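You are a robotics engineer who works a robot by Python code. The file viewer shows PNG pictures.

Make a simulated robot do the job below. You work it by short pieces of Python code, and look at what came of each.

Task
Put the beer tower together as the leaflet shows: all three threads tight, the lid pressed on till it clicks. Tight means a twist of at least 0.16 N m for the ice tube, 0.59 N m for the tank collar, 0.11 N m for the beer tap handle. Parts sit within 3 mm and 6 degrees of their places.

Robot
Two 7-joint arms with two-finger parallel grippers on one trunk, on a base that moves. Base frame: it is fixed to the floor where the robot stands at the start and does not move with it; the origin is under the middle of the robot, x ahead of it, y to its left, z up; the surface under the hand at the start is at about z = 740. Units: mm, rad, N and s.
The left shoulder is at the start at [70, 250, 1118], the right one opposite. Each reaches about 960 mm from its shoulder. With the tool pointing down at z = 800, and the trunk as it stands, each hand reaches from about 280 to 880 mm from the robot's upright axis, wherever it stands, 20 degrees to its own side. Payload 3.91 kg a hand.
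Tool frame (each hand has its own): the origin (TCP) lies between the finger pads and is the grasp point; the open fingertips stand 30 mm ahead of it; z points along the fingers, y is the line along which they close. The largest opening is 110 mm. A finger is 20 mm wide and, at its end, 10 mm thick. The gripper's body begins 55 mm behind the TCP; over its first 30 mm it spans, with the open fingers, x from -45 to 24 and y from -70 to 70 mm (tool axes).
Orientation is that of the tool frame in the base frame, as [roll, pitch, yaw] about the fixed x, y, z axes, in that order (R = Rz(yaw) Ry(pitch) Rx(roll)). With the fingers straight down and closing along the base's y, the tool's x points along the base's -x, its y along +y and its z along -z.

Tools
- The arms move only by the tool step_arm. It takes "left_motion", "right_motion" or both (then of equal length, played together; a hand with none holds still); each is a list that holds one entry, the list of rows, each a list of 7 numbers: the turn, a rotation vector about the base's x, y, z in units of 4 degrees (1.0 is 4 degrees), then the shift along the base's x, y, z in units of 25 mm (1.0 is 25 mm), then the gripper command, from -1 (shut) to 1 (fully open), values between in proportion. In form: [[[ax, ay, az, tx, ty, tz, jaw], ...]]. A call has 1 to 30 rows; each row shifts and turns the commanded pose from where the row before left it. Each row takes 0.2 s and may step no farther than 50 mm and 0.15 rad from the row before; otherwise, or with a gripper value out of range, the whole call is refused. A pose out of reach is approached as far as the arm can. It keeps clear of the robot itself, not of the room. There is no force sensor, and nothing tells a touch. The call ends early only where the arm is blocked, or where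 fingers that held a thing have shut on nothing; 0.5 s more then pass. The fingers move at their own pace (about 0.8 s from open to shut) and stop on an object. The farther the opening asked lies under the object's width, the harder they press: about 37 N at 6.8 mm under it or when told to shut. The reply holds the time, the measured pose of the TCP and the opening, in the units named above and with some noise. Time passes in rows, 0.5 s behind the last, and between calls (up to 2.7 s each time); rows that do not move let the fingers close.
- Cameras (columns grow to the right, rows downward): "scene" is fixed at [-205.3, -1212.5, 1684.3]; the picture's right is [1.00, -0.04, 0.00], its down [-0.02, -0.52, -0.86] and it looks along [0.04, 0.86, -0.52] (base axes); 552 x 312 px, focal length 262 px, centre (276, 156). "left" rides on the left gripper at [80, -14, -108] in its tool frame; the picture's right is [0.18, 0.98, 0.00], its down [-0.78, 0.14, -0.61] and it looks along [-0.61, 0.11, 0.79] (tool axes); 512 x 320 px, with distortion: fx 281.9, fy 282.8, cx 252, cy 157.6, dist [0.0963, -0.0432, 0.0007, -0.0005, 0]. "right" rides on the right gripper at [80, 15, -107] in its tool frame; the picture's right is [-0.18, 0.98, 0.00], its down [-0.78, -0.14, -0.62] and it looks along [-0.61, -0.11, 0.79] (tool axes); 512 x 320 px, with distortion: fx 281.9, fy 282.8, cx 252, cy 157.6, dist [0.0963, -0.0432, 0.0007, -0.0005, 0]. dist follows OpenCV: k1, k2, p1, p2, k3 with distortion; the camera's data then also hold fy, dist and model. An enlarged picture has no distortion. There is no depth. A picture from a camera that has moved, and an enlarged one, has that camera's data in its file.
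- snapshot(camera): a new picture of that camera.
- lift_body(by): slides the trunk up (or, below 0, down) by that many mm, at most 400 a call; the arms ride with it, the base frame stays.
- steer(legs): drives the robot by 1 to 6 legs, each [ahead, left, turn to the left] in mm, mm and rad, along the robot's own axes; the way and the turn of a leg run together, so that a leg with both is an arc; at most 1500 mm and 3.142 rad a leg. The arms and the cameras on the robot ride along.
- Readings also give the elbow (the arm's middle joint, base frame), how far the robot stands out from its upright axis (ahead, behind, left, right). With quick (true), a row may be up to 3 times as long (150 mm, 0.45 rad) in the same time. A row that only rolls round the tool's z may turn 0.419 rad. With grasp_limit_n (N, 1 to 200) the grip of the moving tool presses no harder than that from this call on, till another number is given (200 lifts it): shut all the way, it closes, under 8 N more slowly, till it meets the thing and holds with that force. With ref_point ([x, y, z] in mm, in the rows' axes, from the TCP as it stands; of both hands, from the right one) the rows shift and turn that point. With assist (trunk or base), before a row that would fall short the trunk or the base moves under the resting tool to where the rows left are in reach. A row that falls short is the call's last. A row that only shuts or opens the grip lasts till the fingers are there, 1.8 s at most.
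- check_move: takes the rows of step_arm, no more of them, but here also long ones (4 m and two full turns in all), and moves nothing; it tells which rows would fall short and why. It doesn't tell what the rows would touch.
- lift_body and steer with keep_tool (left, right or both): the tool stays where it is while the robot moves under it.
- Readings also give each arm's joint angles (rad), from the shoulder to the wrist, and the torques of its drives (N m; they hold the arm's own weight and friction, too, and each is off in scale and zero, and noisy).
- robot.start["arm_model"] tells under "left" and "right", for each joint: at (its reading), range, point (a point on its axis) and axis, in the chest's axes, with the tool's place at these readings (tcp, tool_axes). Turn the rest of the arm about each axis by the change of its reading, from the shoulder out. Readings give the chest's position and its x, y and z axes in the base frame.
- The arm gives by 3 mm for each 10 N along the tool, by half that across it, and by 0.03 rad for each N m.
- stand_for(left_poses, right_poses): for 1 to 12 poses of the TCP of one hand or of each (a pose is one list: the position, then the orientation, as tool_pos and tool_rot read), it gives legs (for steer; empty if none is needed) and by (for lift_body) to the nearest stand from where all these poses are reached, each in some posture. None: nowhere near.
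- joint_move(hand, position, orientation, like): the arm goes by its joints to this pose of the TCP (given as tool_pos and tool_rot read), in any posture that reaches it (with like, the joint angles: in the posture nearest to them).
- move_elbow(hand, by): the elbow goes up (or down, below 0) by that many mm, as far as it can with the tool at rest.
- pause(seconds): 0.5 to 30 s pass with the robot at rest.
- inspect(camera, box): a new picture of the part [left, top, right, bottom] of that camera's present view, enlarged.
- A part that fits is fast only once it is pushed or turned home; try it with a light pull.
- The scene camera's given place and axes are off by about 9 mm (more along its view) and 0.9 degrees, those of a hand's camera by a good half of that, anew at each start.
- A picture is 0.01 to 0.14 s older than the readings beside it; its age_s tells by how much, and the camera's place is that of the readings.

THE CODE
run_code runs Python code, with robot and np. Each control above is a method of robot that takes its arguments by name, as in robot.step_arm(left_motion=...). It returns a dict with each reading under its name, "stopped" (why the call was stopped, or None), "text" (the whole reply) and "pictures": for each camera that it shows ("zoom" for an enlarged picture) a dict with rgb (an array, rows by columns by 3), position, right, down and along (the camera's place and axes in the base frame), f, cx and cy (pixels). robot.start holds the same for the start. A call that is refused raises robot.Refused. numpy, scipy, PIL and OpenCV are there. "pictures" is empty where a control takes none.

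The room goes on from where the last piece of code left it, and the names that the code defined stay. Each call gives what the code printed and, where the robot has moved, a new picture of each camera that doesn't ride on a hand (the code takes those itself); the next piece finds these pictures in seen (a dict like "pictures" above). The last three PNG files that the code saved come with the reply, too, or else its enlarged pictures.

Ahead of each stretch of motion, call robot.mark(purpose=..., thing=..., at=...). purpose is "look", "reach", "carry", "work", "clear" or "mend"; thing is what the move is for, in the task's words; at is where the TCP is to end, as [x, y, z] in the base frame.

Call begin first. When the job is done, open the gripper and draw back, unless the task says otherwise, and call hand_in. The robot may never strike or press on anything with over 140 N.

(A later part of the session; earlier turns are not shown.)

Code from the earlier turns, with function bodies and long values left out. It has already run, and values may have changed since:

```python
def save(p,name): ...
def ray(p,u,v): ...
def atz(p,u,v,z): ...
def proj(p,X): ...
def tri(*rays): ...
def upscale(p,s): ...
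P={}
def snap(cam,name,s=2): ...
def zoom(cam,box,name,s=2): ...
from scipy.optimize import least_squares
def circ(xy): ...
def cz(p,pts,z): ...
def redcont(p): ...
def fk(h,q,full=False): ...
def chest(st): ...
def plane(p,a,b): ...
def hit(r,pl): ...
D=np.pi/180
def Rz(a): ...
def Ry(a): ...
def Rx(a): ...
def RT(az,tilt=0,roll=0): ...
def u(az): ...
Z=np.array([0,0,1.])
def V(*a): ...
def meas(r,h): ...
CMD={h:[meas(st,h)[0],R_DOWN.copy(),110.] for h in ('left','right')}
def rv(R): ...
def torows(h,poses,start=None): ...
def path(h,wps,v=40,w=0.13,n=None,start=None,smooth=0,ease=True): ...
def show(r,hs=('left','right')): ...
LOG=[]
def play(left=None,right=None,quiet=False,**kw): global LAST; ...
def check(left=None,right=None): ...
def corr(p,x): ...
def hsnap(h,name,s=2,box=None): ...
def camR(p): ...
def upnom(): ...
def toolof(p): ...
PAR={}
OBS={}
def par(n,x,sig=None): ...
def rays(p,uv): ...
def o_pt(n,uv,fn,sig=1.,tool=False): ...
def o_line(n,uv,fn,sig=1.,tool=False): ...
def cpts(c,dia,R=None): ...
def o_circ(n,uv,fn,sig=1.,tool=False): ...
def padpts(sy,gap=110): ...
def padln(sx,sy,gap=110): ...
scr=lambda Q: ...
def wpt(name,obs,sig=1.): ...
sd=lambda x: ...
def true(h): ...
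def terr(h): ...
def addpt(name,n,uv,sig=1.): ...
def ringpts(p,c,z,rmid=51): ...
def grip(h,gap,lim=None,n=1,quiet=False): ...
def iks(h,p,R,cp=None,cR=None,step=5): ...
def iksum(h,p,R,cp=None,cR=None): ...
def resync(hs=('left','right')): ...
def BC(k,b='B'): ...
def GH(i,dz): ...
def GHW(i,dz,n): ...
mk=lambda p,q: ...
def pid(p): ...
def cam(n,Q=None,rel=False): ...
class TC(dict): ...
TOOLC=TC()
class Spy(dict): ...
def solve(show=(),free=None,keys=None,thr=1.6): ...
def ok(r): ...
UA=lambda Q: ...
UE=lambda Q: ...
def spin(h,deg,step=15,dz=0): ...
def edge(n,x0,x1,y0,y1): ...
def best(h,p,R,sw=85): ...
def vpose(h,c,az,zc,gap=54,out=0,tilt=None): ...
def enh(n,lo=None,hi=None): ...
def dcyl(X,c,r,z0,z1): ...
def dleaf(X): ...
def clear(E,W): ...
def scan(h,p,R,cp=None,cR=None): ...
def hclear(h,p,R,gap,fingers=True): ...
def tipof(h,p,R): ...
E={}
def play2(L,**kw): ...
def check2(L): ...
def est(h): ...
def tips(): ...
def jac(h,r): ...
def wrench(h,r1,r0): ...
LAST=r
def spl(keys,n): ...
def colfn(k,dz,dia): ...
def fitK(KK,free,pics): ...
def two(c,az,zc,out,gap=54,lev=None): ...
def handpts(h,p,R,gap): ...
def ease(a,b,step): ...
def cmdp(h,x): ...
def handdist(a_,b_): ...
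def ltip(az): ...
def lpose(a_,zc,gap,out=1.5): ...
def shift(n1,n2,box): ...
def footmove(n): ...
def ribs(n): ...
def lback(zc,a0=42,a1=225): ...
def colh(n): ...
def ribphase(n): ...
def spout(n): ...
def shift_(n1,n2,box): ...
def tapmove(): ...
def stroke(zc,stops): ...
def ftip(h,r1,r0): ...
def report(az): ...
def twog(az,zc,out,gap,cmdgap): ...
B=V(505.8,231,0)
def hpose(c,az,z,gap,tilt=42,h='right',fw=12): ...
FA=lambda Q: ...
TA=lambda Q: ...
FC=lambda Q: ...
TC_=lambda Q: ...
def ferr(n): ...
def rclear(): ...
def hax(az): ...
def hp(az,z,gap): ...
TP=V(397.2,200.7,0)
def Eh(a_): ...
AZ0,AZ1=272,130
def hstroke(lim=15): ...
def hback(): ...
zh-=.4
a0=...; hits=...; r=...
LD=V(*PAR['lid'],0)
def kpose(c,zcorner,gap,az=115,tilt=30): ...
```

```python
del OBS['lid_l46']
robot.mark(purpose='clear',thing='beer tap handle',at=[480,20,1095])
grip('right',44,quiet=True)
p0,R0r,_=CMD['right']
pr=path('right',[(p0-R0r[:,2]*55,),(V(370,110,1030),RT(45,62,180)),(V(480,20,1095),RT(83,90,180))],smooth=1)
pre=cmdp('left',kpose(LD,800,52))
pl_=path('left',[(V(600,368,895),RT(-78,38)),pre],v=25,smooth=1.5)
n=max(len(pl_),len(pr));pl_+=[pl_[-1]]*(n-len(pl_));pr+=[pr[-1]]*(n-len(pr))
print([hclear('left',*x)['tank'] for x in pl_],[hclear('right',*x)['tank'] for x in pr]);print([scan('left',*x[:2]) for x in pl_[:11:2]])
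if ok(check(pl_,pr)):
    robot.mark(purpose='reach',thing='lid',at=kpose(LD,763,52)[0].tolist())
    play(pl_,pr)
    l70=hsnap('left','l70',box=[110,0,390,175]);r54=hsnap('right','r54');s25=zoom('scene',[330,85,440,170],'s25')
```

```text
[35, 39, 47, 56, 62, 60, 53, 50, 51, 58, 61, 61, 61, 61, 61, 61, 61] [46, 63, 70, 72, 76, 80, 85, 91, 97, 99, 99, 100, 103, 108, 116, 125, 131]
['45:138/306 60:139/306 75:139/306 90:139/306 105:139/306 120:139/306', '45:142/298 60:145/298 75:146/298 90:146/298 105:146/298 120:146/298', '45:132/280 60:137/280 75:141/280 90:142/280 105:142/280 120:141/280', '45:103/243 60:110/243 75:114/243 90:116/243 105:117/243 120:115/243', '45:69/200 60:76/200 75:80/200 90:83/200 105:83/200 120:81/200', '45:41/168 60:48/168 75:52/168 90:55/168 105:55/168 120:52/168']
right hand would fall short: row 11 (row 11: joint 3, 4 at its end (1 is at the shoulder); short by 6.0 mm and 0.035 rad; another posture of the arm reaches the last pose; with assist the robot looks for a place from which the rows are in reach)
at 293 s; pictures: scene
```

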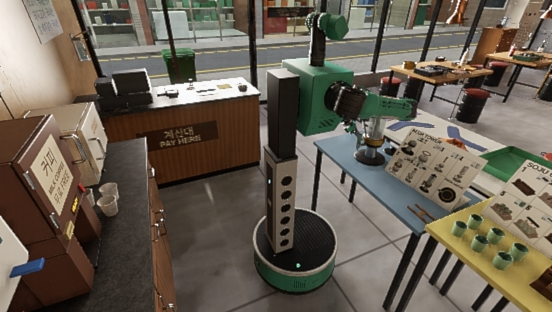

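```python
pr=path('right',[(p0-R0r[:,2]*50,),(V(400,115,1000),RT(60,55,180)),(V(490,20,1095),RT(88,90,180))],smooth=1,w=.14)
pl_=path('left',[(V(600,368,895),RT(-78,38)),pre],v=25,smooth=1.5)
n=max(len(pl_),len(pr));pl_+=[pl_[-1]]*(n-len(pl_));pr+=[pr[-1]]*(n-len(pr))
print([hclear('right',*x)['tank'] for x in pr],[int((dcyl(handpts('right',*x)[0],TP,14,870,936)-handpts('right',*x)[1]).min()) for x in pr])
if ok(check(pl_,pr)):
    robot.mark(purpose='reach',thing='lid',at=kpose(LD,763,52)[0].tolist())
    play(pl_,pr)
    l70=hsnap('left','l70',box=[110,0,390,175]);r54=hsnap('right','r54');s25=zoom('scene',[330,85,440,170],'s25')
```

```text
[46, 61, 65, 65, 65, 67, 69, 71, 71, 72, 74, 78, 86, 96, 108, 122, 129] [2, 10, 15, 16, 18, 22, 27, 33, 40, 49, 63, 86, 112, 140, 169, 197, 212]
every row is in reach
left pos [680.7 289.7 825.6] err [ 0.28 -0.75 -3.83] roterr [-0.38  0.07  0.32] gap 51.6 
   q [ 1.2   0.18 -1.75  0.73  2.05 -0.86 -1.2 ] tau [26.89 -0.8   6.35 -0.58  0.38  0.14  0.  ] elb [307.4, 438.0, 1147.1]
right pos [ 487.1   21.2 1096.9] err [-2.9  1.2  1.9] roterr [ 0.01 -0.16  0.21] gap 43.9 
   q [ 1.38  1.2  -2.    2.21 -2.17 -0.43  0.13] tau [15.16  1.41  5.09  6.13 -0.43 -1.31 -0.22] elb [425.3, -498.6, 1259.8]
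at 298 s; pictures: scene, l70.png, r54.png, s25.png
```

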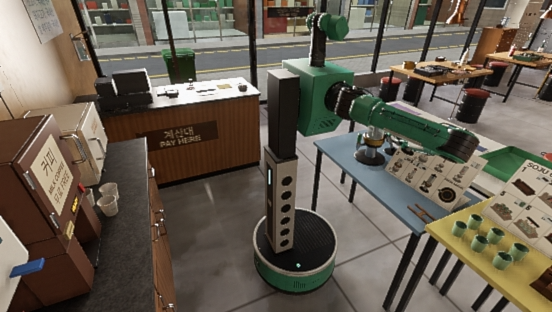

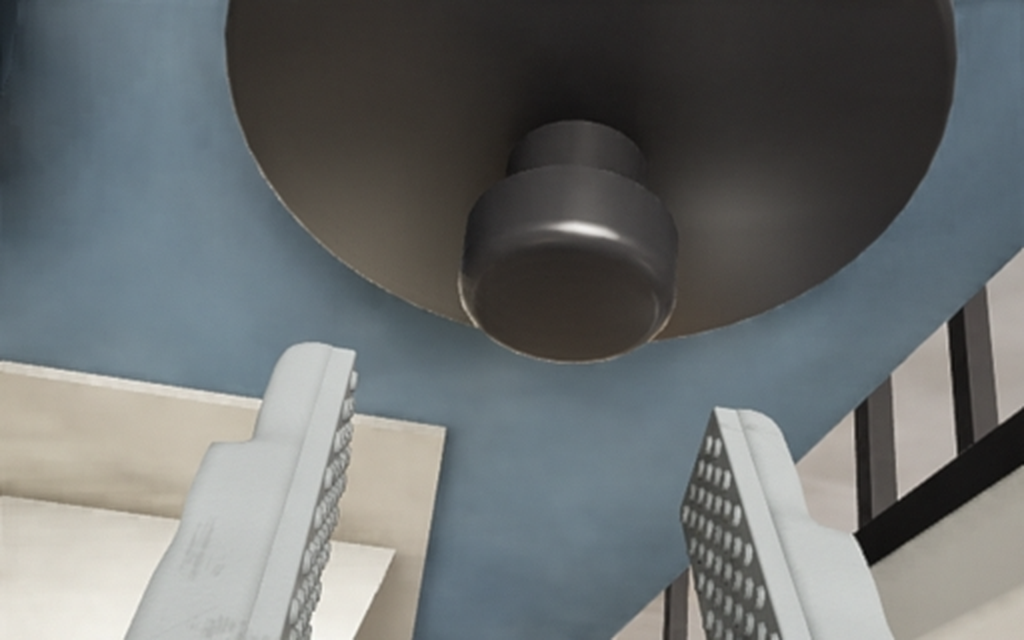

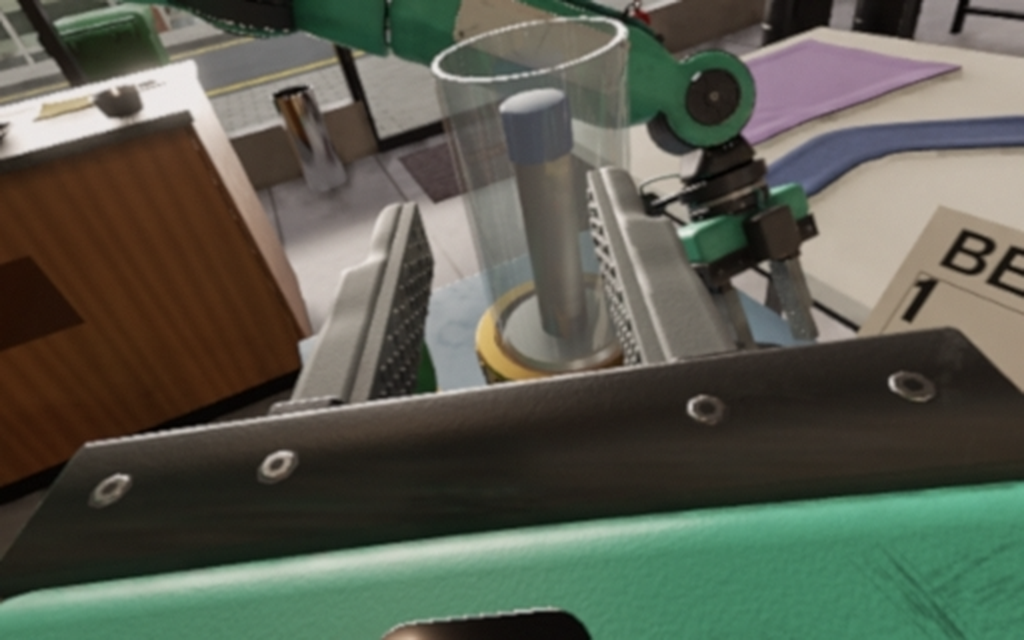

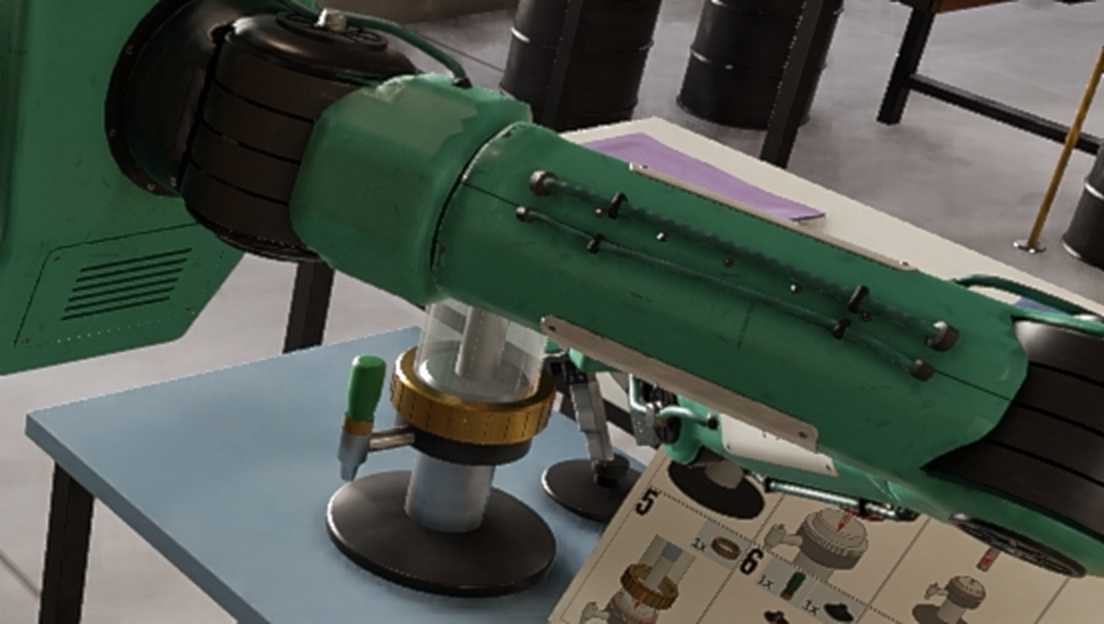

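```python
OBS['lid_l70']=o_circ('l70',[(225,30),(240,125),(290,213),(370,282),(455,322),(680,339),(760,315),(850,262),(920,185),(952,100),(956,30)],BC('lrim','lid'),1.5)
OBS['knob_l70']=o_circ('l70',[(459,290),(480,331),(525,357),(575,364),(630,352),(668,320)],BC('knob','lid'),1.5)
OBS['knobb_l70']=o_circ('l70',[(473,207),(510,176),(570,165),(625,177),(668,212)],BC('knobb','lid'),1.5)
OBS['neck_l70']=o_circ('l70',[(517,143),(545,124),(580,120),(615,129),(642,152)],BC('neck','lid'),1.5)
solve(['lid','lrim','lrimb','knob','knobb','neck'])
LD=V(*PAR['lid'],0);e=TOOLC['l70'][0]-CMD['left'][0];print(e)
x=kpose(LD,762,52);tg=(x[0]-e,x[1],52)
play(left=path('left',[tg],v=14))
l71=hsnap('left','l71',box=[110,0,390,175])
grip('left',0,200);tp,tR=est('left');LIDT=tR.T@(LD+Z*738.4-tp);print(LIDT,tp+tR@V(9.6,0,29.6))
l72=hsnap('left','l72',box=[110,0,390,175]);r55=hsnap('right','r55',box=[200,0,330,81])
```

```text
lid [683.57 288.52] +- [0.58 0.36]
lrim [752.16 109.56] +- [0.76 0.41]
knob [782.46  31.84] +- [0.67 0.27]
lrimb [747.37 109.41] +- [0.79 0.61]
knobb [771.35  31.22] +- [0.75 0.55]
neck [758.93  22.21] +- [0.8  0.64]
{'pl2': 5.6, 'pl4': 3.1, 'pl5': 2.2, 'pl7': 2.6, 'cr1g': 1.8, 'gi3b': 2.5, 'bch_r6': 1.7, 'ghi': 2.4, 'gho_l': 1.7, 'bch_r8': 1.8, 'ghib_l11': 2.0, 'knob_r8': 2.4, 'ci_r24': 2.8, 'lidb_l46': 2.2}
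[-0.7   0.5  -4.92]
left pos [681.9 291.8 793.7] err [-0.48 -0.29 -3.65] roterr [-0.49  0.18  0.23] gap 51.6 
   q [ 1.14  0.11 -1.7   0.56  2.06 -0.89 -1.3 ] tau [27.48 -0.62  5.09  0.17  0.28  0.16 -0.01] elb [307.3, 408.1, 1126.9]
left pos [683.3 292.5 794.8] err [ 0.92  0.41 -2.55] roterr [0.02 0.31 0.18] gap 30.4 
   q [ 1.14  0.11 -1.71  0.57  2.05 -0.89 -1.29] tau [27.57 -1.7   5.5  -0.31  0.44  0.04 -0.07] elb [307.3, 408.1, 1126.9]
[23.94 -1.16 50.28] [685.62 287.13 763.47]
at 300 s; pictures: scene, l71.png, l72.png, r55.png
```

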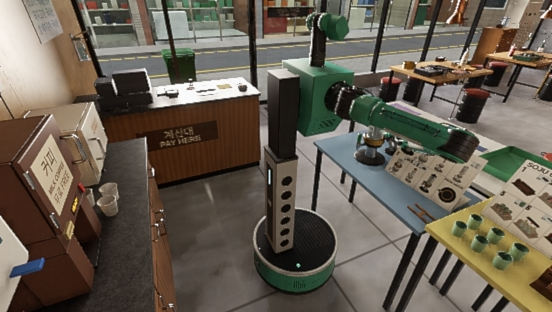

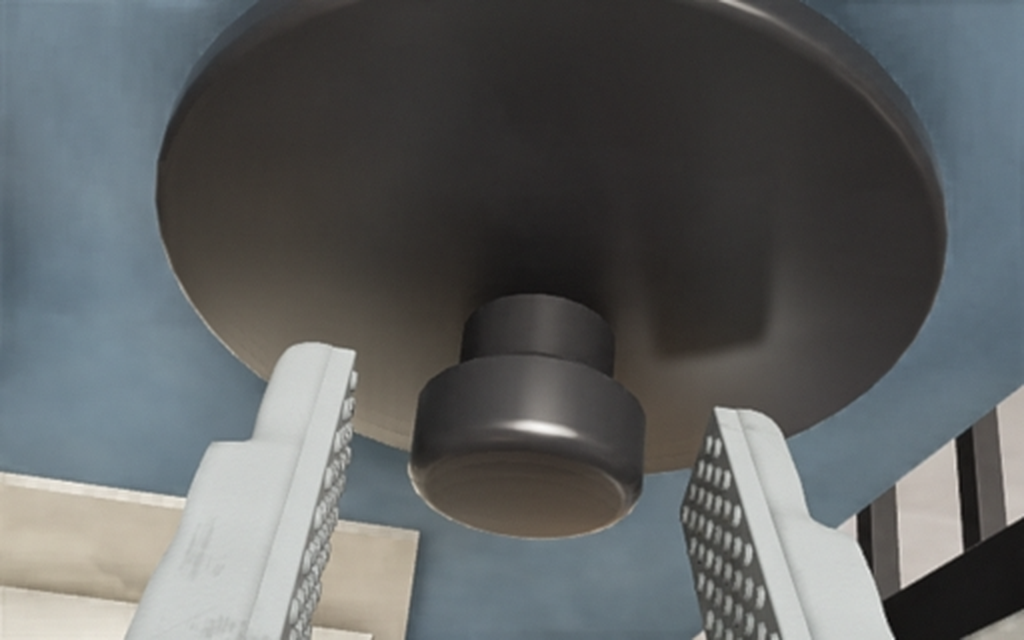

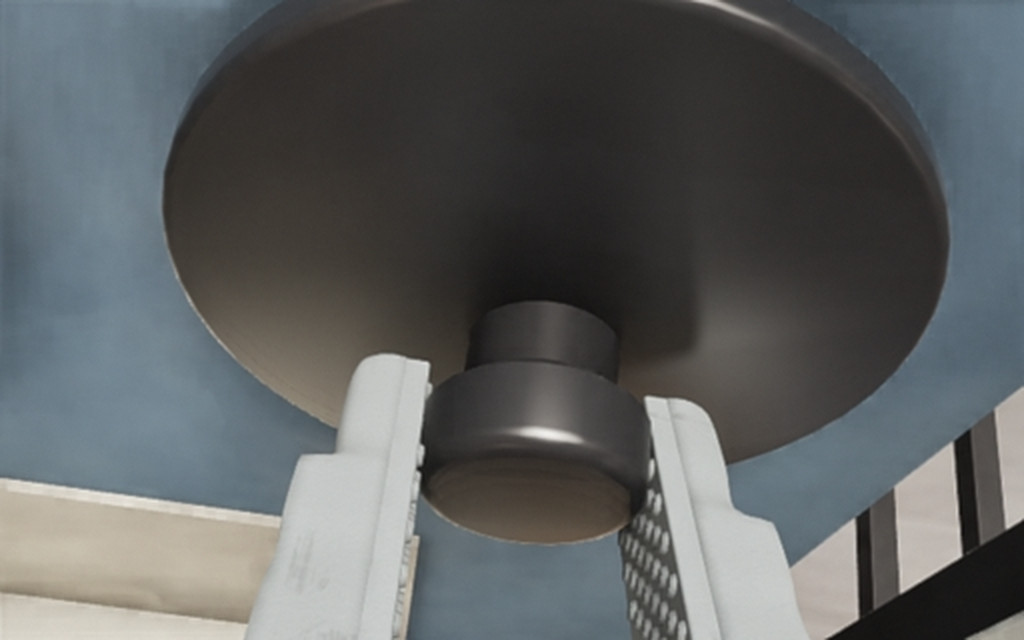

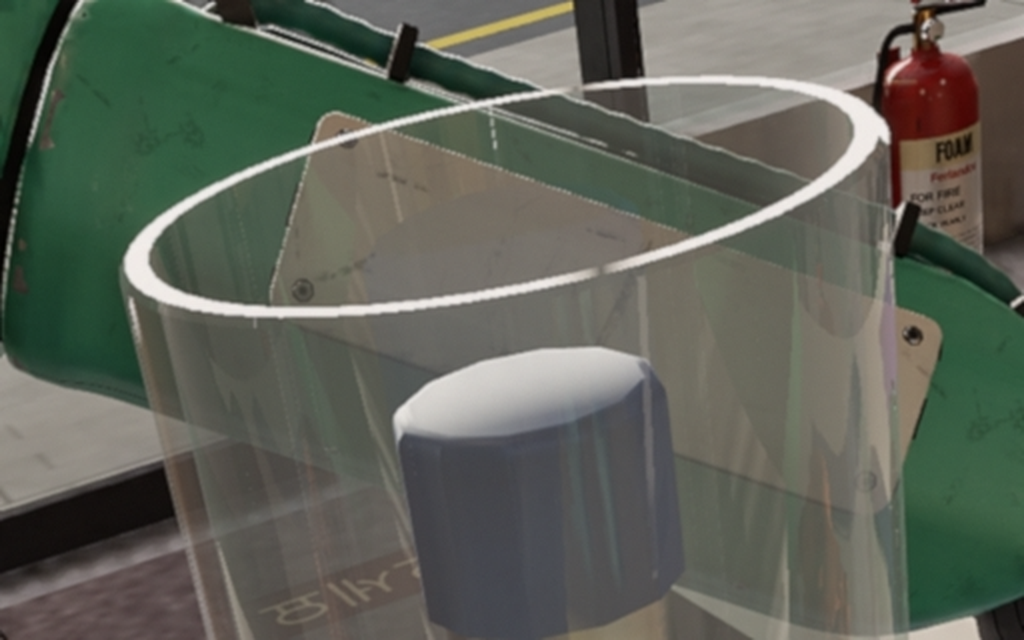

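```python
E['left']=V(1,1.5,0)
kp=lambda c,z,g=0:cmdp('left',kpose(c,z,g))
pl_=path('left',[kp(LD,830),kp(LD+V(-25,15,0),1110),kp(LD+V(-75,0,0),1162),kp(B,1152),kp(B,1125)],v=36,smooth=.7)
if ok(check(left=pl_)):
    robot.mark(purpose='carry',thing='lid',at=kp(B,1125)[0].tolist())
    play(left=pl_);tp,tR=est('left');print(tp+tR@LIDT,tp+tR@V(9.6,0,29.6))
    l73=hsnap('left','l73',box=[110,0,390,175]);r56=hsnap('right','r56',box=[190,0,340,94])
```

```text
every row is in reach
left pos [ 503.1  234.7 1151.4] err [ 0.2   1.13 -4.03] roterr [-0.17  0.17  0.09] gap 30.4 
   q [ 1.84  0.64 -1.85  1.89  1.93 -0.9  -0.36] tau [21.52 -1.78  9.63 -1.94  0.24  0.47 -0.02] elb [201.0, 581.4, 1384.0]
[ 504.08  230.05 1096.19] [ 506.09  228.73 1121.27]
at 304 s; pictures: scene, l73.png, r56.png
```

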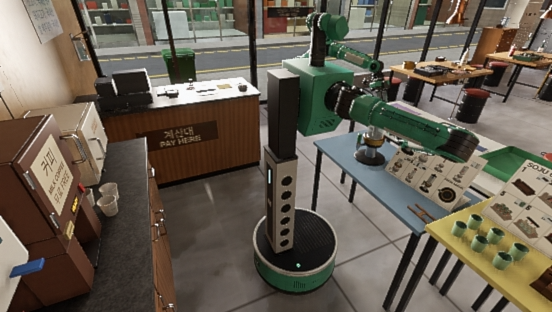

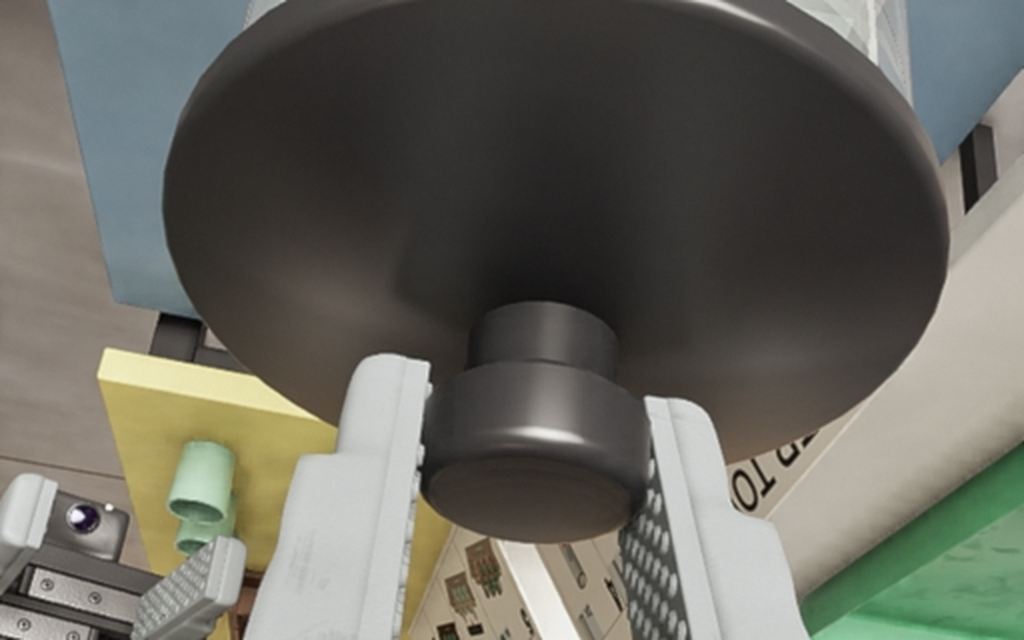

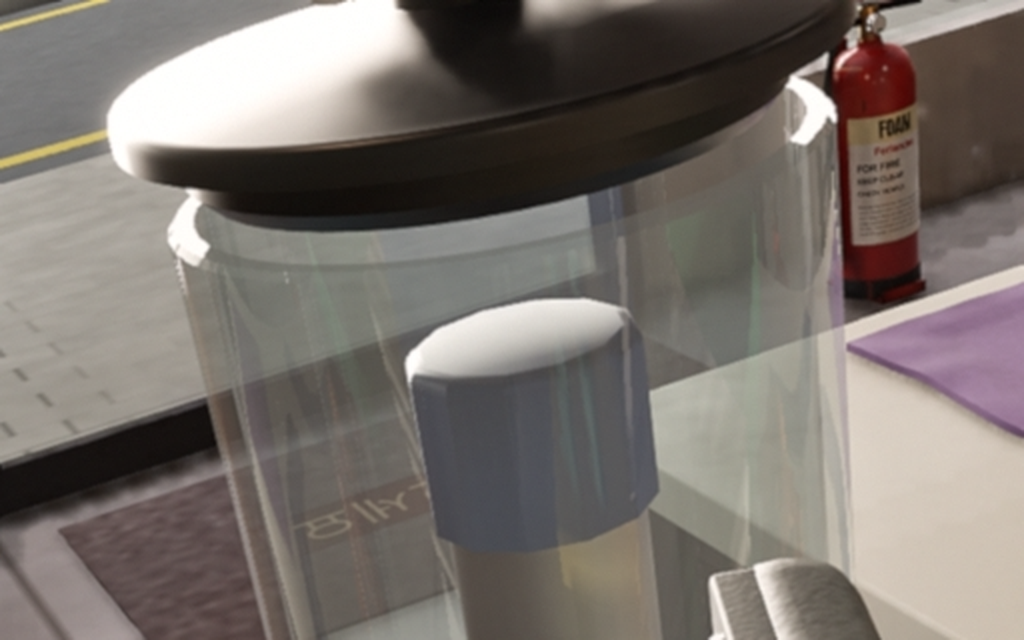

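```python
par('T3',[505.9,231.2],[.8,.8]);par('tz',[1092.6],[.7]);par('L3',[504,230,1096,0,0],[50,50,50,.01,.01]);par('plug',[88]);par('rimd',[100.3])
lf=lambda dz,dia:(lambda Q:(Q['L3'][:3]+dz*np.r_[Q['L3'][3:],1],dia if dia else Q['plug'][0],np.r_[Q['L3'][3:],1]))
rim73=[(162,200),(177,275),(220,340),(280,394),(335,426),(740,461),(820,427),(890,376),(935,305),(950,235)]
knob73=[(422,490),(440,517),(480,535),(530,543),(585,541),(625,527)];knobb73=[(435,385),(475,366),(535,360),(595,371),(635,397)];neck73=[(480,318),(505,305),(545,301),(585,310),(612,330)]
rimb73=[(185,105),(220,55),(275,10),(800,8),(865,55),(912,110)]
KK={}
KK['a']=o_circ('l73',rim73,lf(13.5,109.6));KK['b']=o_circ('l73',knob73,lf(44,31.8));KK['c']=o_circ('l73',knobb73,lf(32.9,31.2));KK['d']=o_circ('l73',rimb73,lf(9.2,109.5),2)
KK['e']=o_circ('r56',[(113,160),(150,183),(240,194),(350,188),(480,168),(620,135),(740,92),(830,48),(853,22)],lf(9.2,109.5),1.5)
KK['e2']=o_circ('r56',[(107,120),(135,82),(200,44),(300,10)],lf(13.5,109.5),2.5)
KK['f']=o_circ('r56',[(215,211),(270,227),(360,231),(480,217),(600,189),(700,150),(770,103)],lf(0,0),1.5)
KK['g']=o_circ('r55',[(122,265),(150,224),(230,178),(380,126),(540,91),(700,76),(800,80),(865,101),(889,135),(850,175),(750,226),(600,275),(450,306),(300,319),(190,311),(140,293)],lambda Q:(np.r_[Q['T3'],Q['tz']],Q['rimd'][0]))
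KK['h']=o_line('r56',[(176,265),(272,630),(838,125),(853,570)],lambda Q:(np.r_[Q['T3'],0],Z,50.8))
KK['h2']=o_circ('r56',[(167,238),(190,198),(198,264),(837,115),(800,78),(805,143)],lambda Q:(np.r_[Q['T3'],Q['tz']],Q['rimd'][0]))
KK['i']=o_line('l73',[(248,3),(243,25),(907,3),(912,95)],lambda Q:(np.r_[Q['T3'],0],Z,50.8),1.5)
fitK(KK,['T3','tz','L3','plug','rimd'],['l73','r55','r56']);dd=PAR['T3']-PAR['L3'][:2];print(dd,PAR['L3'][3:]/D)
```

```text
T3 [505.62 231.45] +- [0.41 0.51]
tz [1093.52] +- [0.41]
L3 [ 504.97  230.67 1097.09    0.      0.  ] +- [0.43 0.53 0.41 0.   0.  ]
plug [84.99] +- [0.88]
rimd [101.42] +- [0.37]
{'tmpb': 2.6, 'tmph': 1.7, 'tmph2': 1.4}
[0.64 0.78] [0.09 0.04]
at 304 s; pictures: none, as the robot has not moved
```

```python
FREE=LOG[-1];p0,Rl,_=CMD['left'];p1=p0+V(1,.8,0);zl0=est('left')[0][2]
robot.mark(purpose='work',thing='lid',at=(p1-Z*13).tolist())
def lidstate(n):
    hsnap('right',n,box=[190,0,340,94]);print('hand down %.1f'%(zl0-est('left')[0][2]),'xy',est('left')[0][:2],'F',ftip('left',LAST,FREE))
play(left=[(p1-Z*d,Rl,0) for d in (1,4,7,10,13,15)]);lidstate('r57');l74=hsnap('left','l74',box=[110,0,390,175])
```

```text
left pos [ 503.6  234.6 1141.4] err [-0.3   0.23  0.97] roterr [-0.14 -0.15  0.21] gap 30.4 
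   q [ 1.82  0.64 -1.86  1.89  1.9  -0.88 -0.36] tau [17.91 -0.61  7.   -1.48 -0.11 -0.39 -0.07] elb [206.0, 581.5, 1374.3]
hand down 11.6 xy [503.96 234.8 ] F [-0.62  1.54 -5.6 ]
at 305 s; pictures: scene, r57.png, l74.png
```

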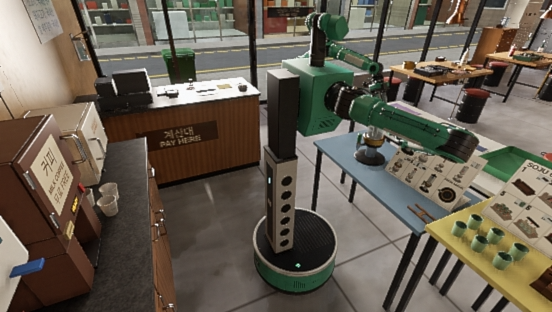

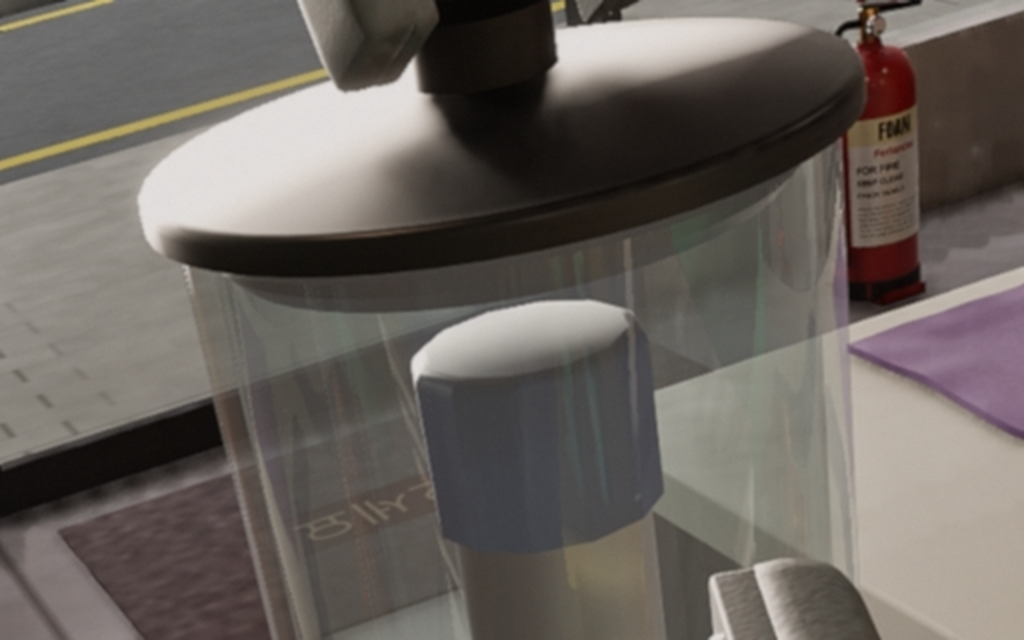

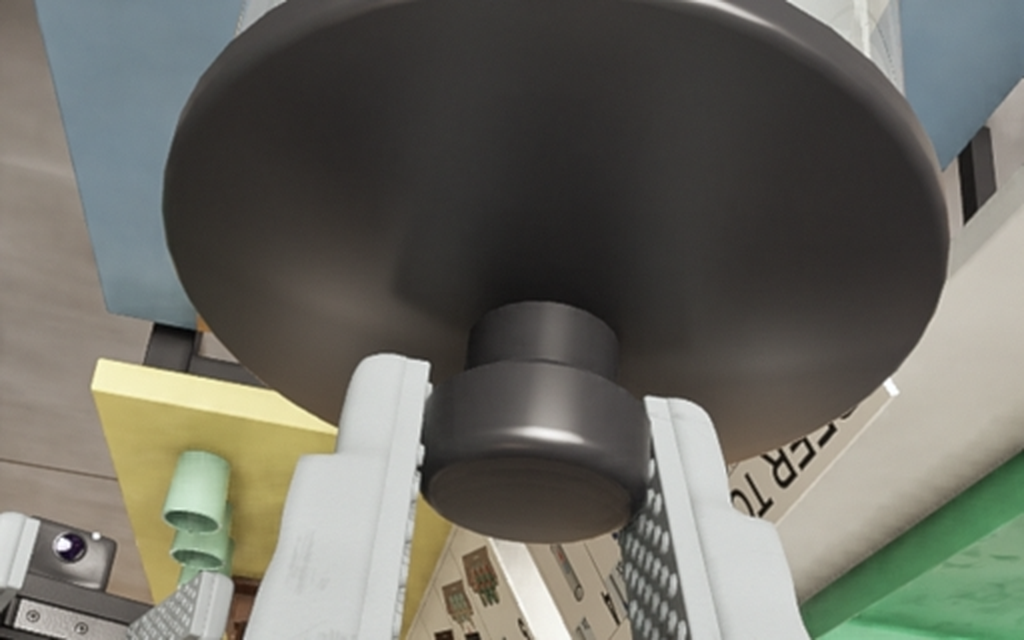

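```python
def lidrel(n):
    c_=shift('r57',n,(400,330,680,570));return [np.round((shift('r57',n,b_)-c_)/6.6,2) for b_ in ((130,170,300,280),(350,180,650,290),(700,90,835,215))],np.round(c_/6.6,2)
d0=15
for d1 in (22,28):
    play(left=[(p1-Z*d,Rl,0) for d in np.linspace(d0,d1,4)[1:]],quiet=True);d0=d1;lidstate('rz');print(d1,lidrel('rz'))
l75=hsnap('left','l75',box=[110,0,390,175])
```

```text
hand down 12.7 xy [504.15 234.24] F [  1.08   2.7  -16.17]
22 ([array([0.41, 1.25]), array([0.22, 1.38]), array([0.12, 1.52])], array([ 0.16, -0.14]))
hand down 12.3 xy [504.35 235.07] F [  3.72  -0.5  -30.14]
28 ([array([0.58, 1.3 ]), array([0.2 , 1.49]), array([0.  , 1.79])], array([ 1.03, -0.03]))
at 307 s; pictures: scene, rz.png, l75.png
```

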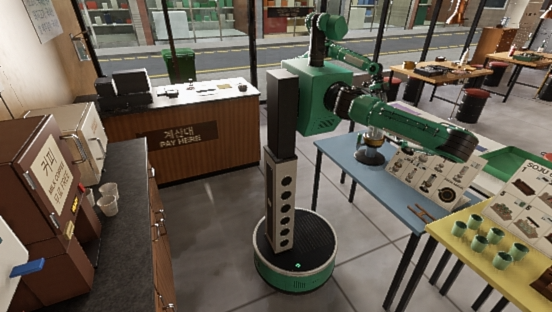

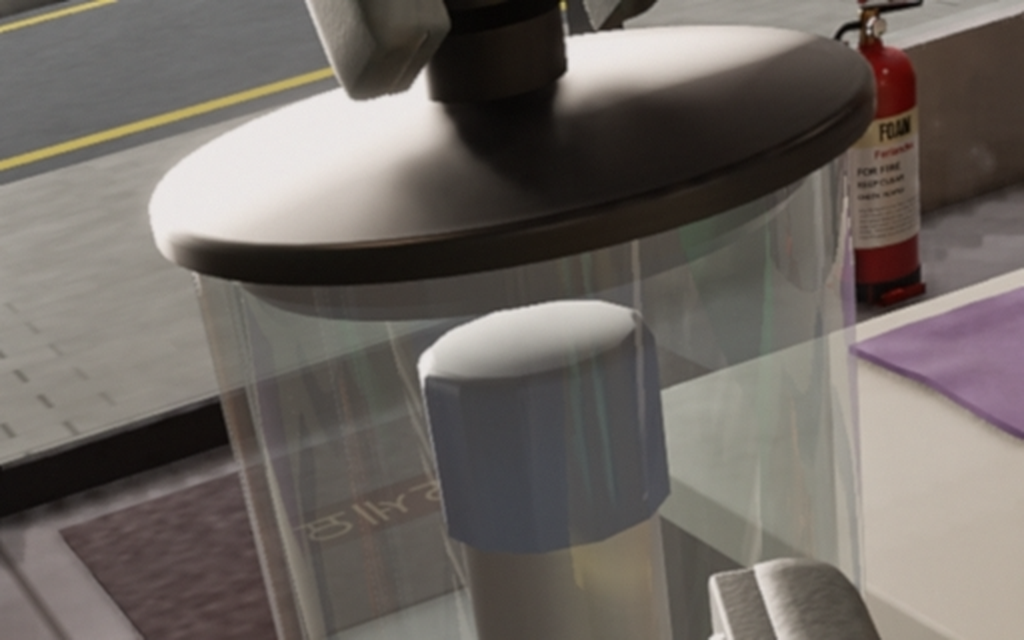

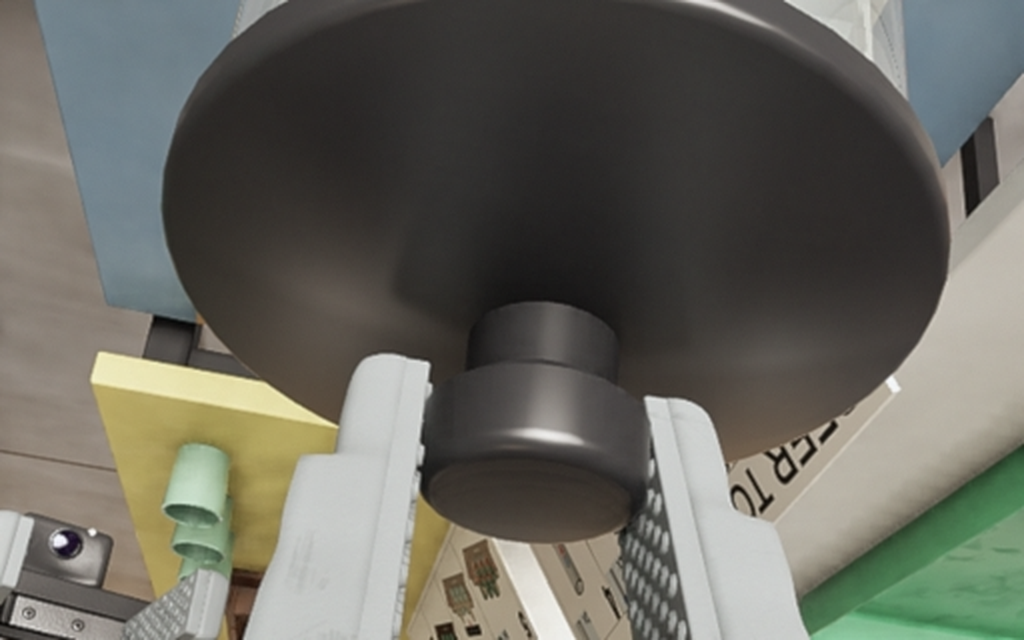

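```python
play(left=[(p1-Z*d,Rl,0) for d in (23,17,13,10.5,8.5)]);lidstate('ry');print(lidrel('ry'))
```

```text
left pos [ 504.1  235.4 1144.3] err [ 0.2   1.03 -2.63] roterr [-0.28  0.01  0.03] gap 30.4 
   q [ 1.83  0.64 -1.86  1.89  1.91 -0.89 -0.36] tau [21.2  -1.58  9.83 -2.37  0.16  0.3   0.07] elb [203.1, 581.5, 1376.6]
hand down 7.5 xy [503.69 235.82] F [0.02 0.95 0.09]
([array([-1.37, -5.25]), array([-0.41, -5.46]), array([-7.2 ,  0.46])], array([-0.07,  0.29]))
at 308 s; pictures: scene, ry.png
```

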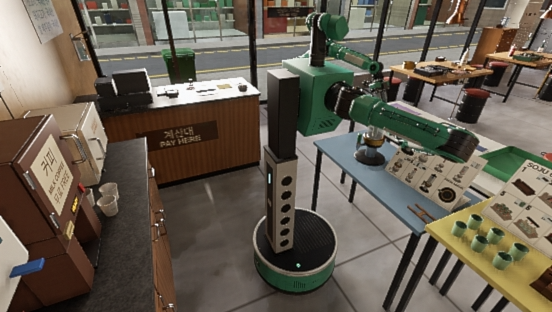

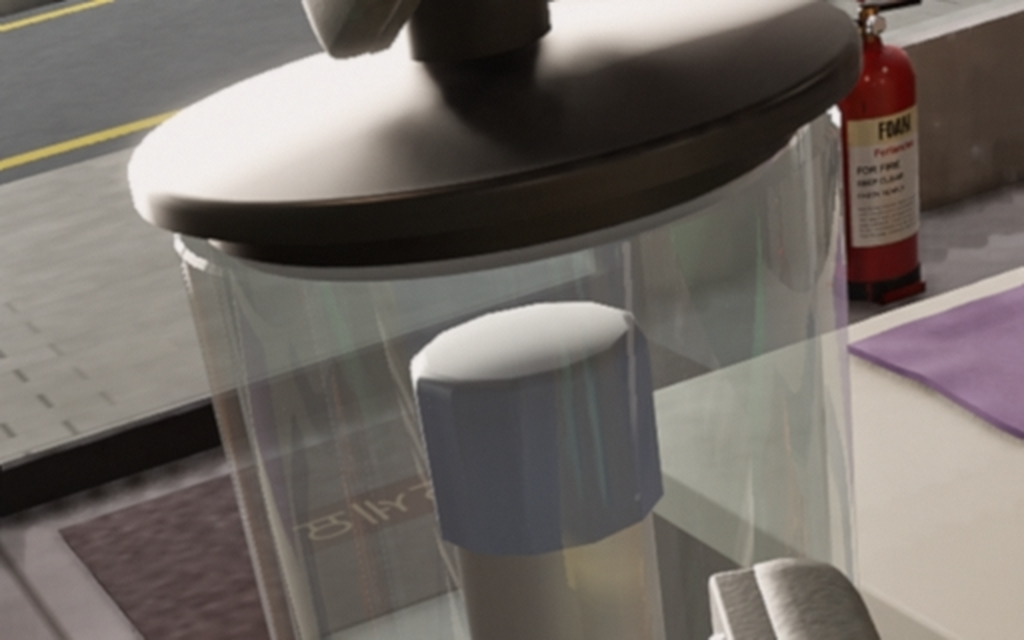

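```python
def rimz(n,pts):
    c_=shift('r56',n,(400,330,680,570));pts=np.array(pts)-c_
    f=o_circ('r56',pts,lambda Q:(Q['x'],109.5));g_=least_squares(lambda x:f({**PAR,'x':V(x[0],PAR['T3'][1],x[1])}),[505.6,1095]);return g_.x-[PAR['T3'][0],PAR['tz'][0]]
print('pressed',rimz('rz',[(160,250),(195,274),(260,285),(360,284),(480,268),(620,240),(740,205),(830,160),(870,125)]))
print('above',rimz('r56',[(113,160),(150,183),(240,194),(350,188),(480,168),(620,135),(740,92),(830,48),(853,22)]))
robot.mark(purpose='mend',thing='lid',at=(p1+Z*4).tolist())
play(left=[(p1-Z*d,Rl,0) for d in (5,0,-4)]);lidstate('r58')
```

```text
pressed [0.25 0.29]
above [-0.97 12.38]
left pos [ 504.1  235.  1156.4] err [ 0.2   0.63 -3.03] roterr [-0.02  0.13  0.26] gap 30.4 
   q [ 1.84  0.64 -1.84  1.89  1.93 -0.91 -0.36] tau [21.51 -1.53 10.4  -2.54  0.25  0.45 -0.02] elb [202.7, 581.1, 1378.8]
hand down -4.7 xy [504.37 235.25] F [-0.11  0.73  1.25]
at 309 s; pictures: scene, r58.png
```

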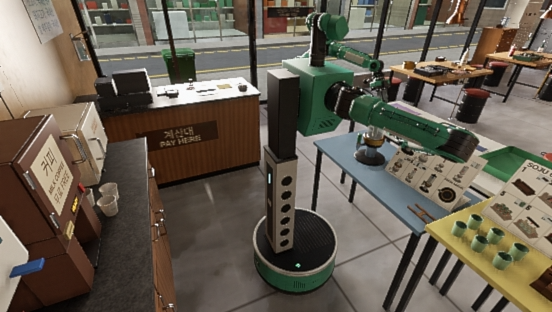

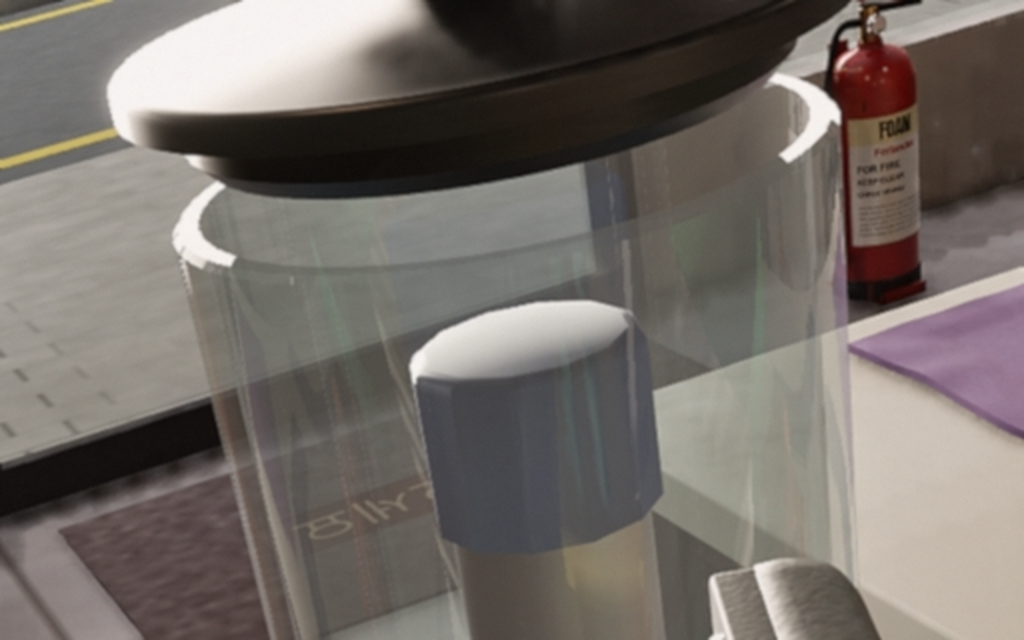

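```python
robot.mark(purpose='work',thing='lid',at=(p1-Z*13).tolist())
d0=-4
for d1,n_ in ((15,6),(19,2),(33,4)):
    play(left=[(p1-Z*d,Rl,0) for d in np.linspace(d0,d1,n_+1)[1:]],quiet=True);d0=d1;lidstate('rz');print(d1,lidrel('rz'))
l76=hsnap('left','l76',box=[110,0,390,175]);print(shift('l73','l76',(430,280,650,560)))
play(left=[(p1-Z*d,Rl,0) for d in (28,22,18,16)],quiet=True);lidstate('ry');print(16,lidrel('ry'))
```

```text
hand down 10.9 xy [505.03 234.91] F [-0.46  0.83 -4.5 ]
15 ([array([ 0.45, -0.05]), array([0.14, 0.07]), array([0.05, 0.3 ])], array([0.04, 0.1 ]))
hand down 11.1 xy [504.77 235.08] F [  1.97   1.4  -13.55]
19 ([array([0.54, 0.14]), array([0.26, 0.23]), array([0.14, 0.53])], array([0.46, 0.09]))
hand down 12.9 xy [503.1  235.18] F [  4.28  -0.68 -37.95]
33 ([array([0.69, 1.3 ]), array([0.33, 1.49]), array([0.08, 1.79])], array([1.37, 0.01]))
[-0.44  1.03]
hand down 12.7 xy [503.93 234.8 ] F [ 2.51  0.08 -5.52]
16 ([array([0.39, 1.31]), array([0.16, 1.47]), array([0.08, 1.63])], array([0.07, 0.06]))
at 313 s; pictures: scene, rz.png, l76.png, ry.png
```

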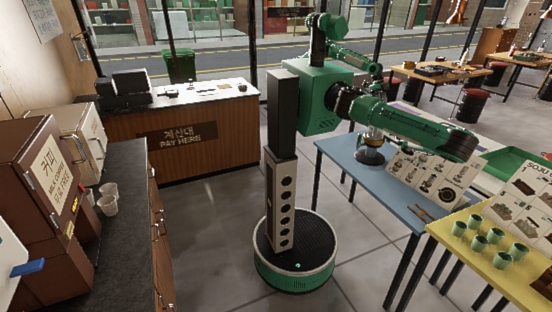

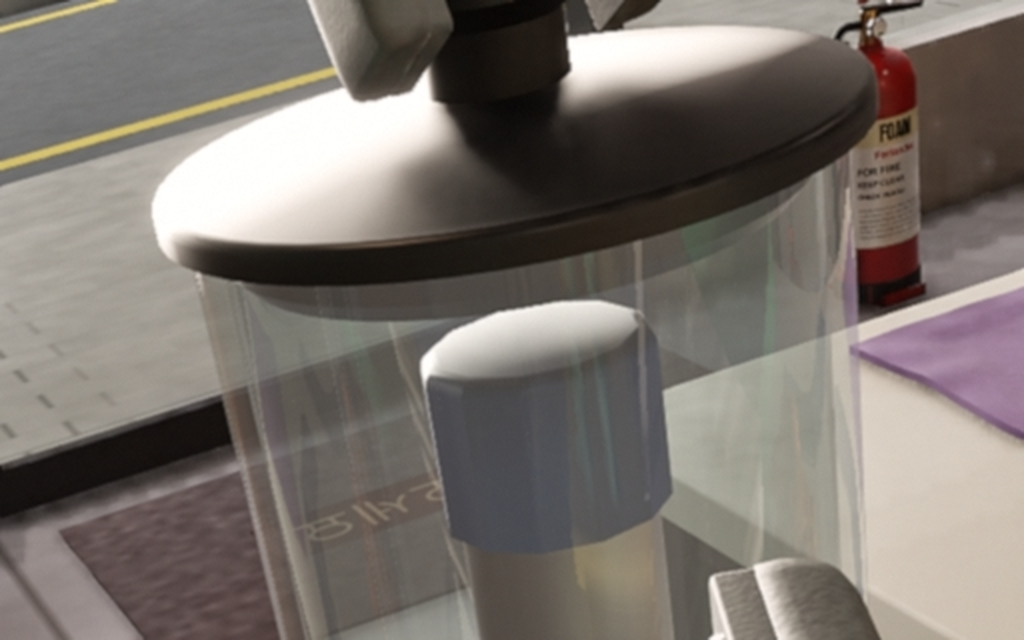

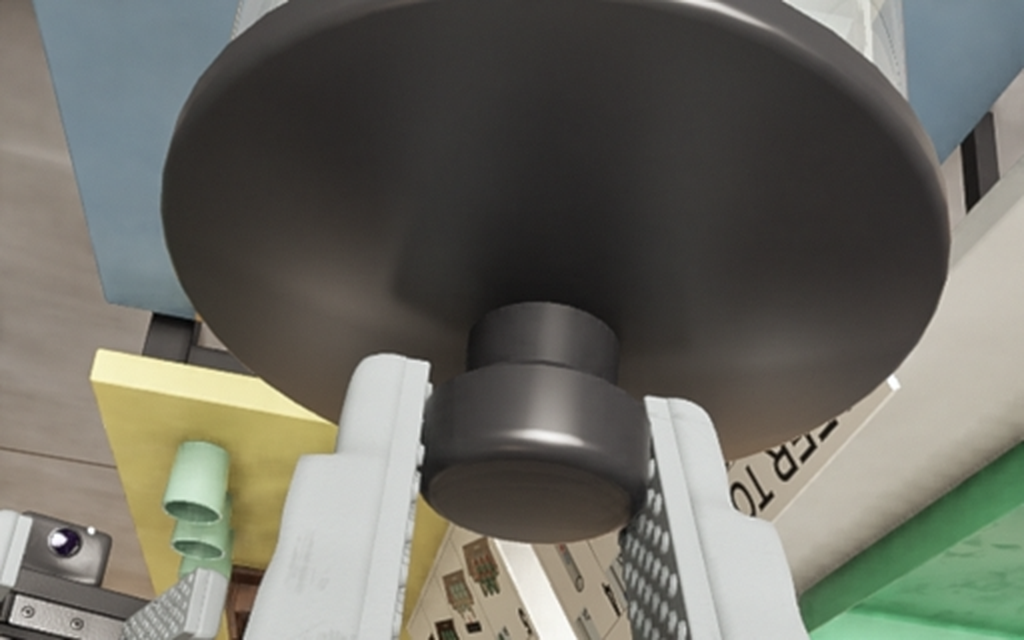

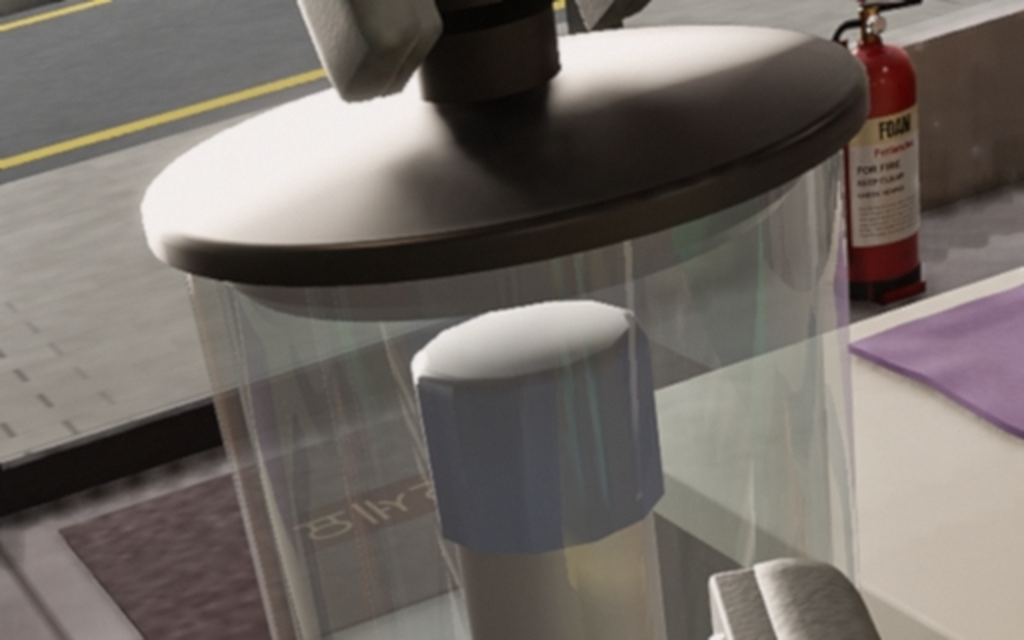

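```python
print(CMD['left'][0], p1)
robot.mark(purpose='work',thing='lid',at=[float(v) for v in (p1-Z*13)])
play(left=[(p1-Z*d,Rl,0) for d in (14.5,13)])
lidstate('ry'); print(lidrel('ry'))
```

```text
[ 503.9   234.37 1139.43] [ 503.9   234.37 1155.43]
left pos [ 502.6  234.7 1139.4] err [-1.3   0.33 -3.03] roterr [-0.21 -0.29  0.15] gap 30.4 
   q [ 1.82  0.64 -1.86  1.89  1.89 -0.87 -0.36] tau [22.16 -0.54  9.95 -2.39  0.19  0.29  0.15] elb [201.7, 577.8, 1375.6]
hand down 12.9 xy [503.01 234.65] F [-0.55  2.13  1.61]
([array([0.33, 1.41]), array([-0.  ,  1.55]), array([-0.04,  1.71])], array([-0.14,  0.21]))
at 314 s; pictures: scene, ry.png
```

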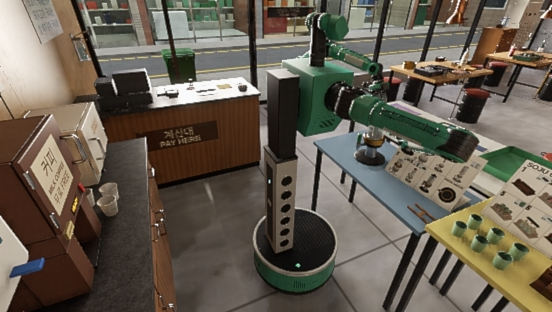

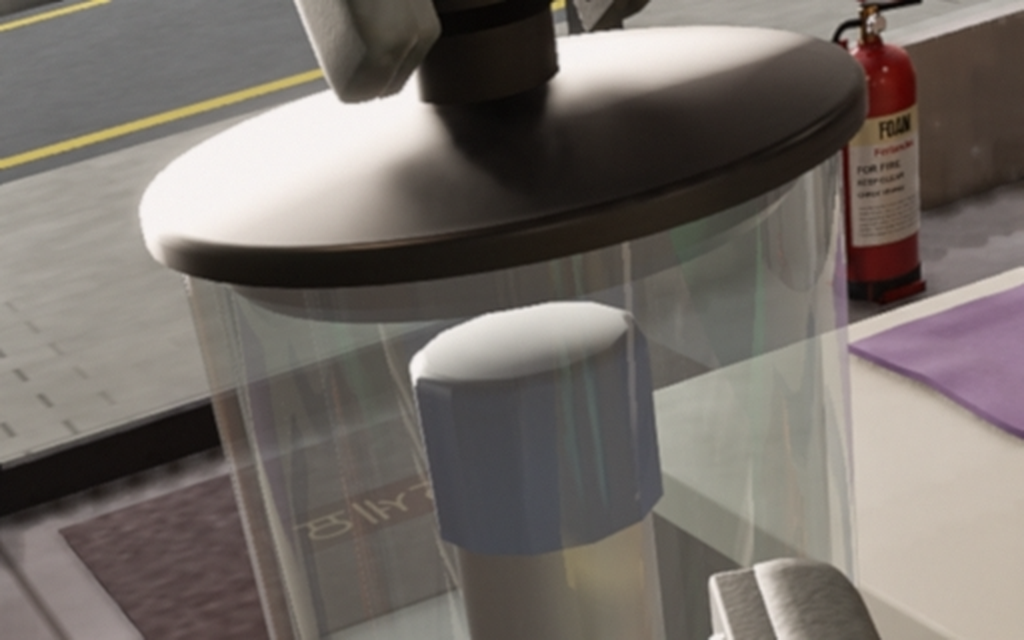

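```python
for k in range(3):
    lidstate('ry'); print(lidrel('ry'))
```

```text
hand down 12.9 xy [503.01 234.65] F [-0.55  2.13  1.61]
([array([0.33, 1.41]), array([-0.  ,  1.55]), array([-0.04,  1.71])], array([-0.14,  0.21]))
hand down 12.9 xy [503.01 234.65] F [-0.55  2.13  1.61]
([array([0.33, 1.41]), array([-0.  ,  1.55]), array([-0.04,  1.71])], array([-0.14,  0.21]))
hand down 12.9 xy [503.01 234.65] F [-0.55  2.13  1.61]
([array([0.33, 1.42]), array([0.  , 1.56]), array([-0.04,  1.71])], array([-0.14,  0.21]))
at 314 s; pictures: ry.png
```

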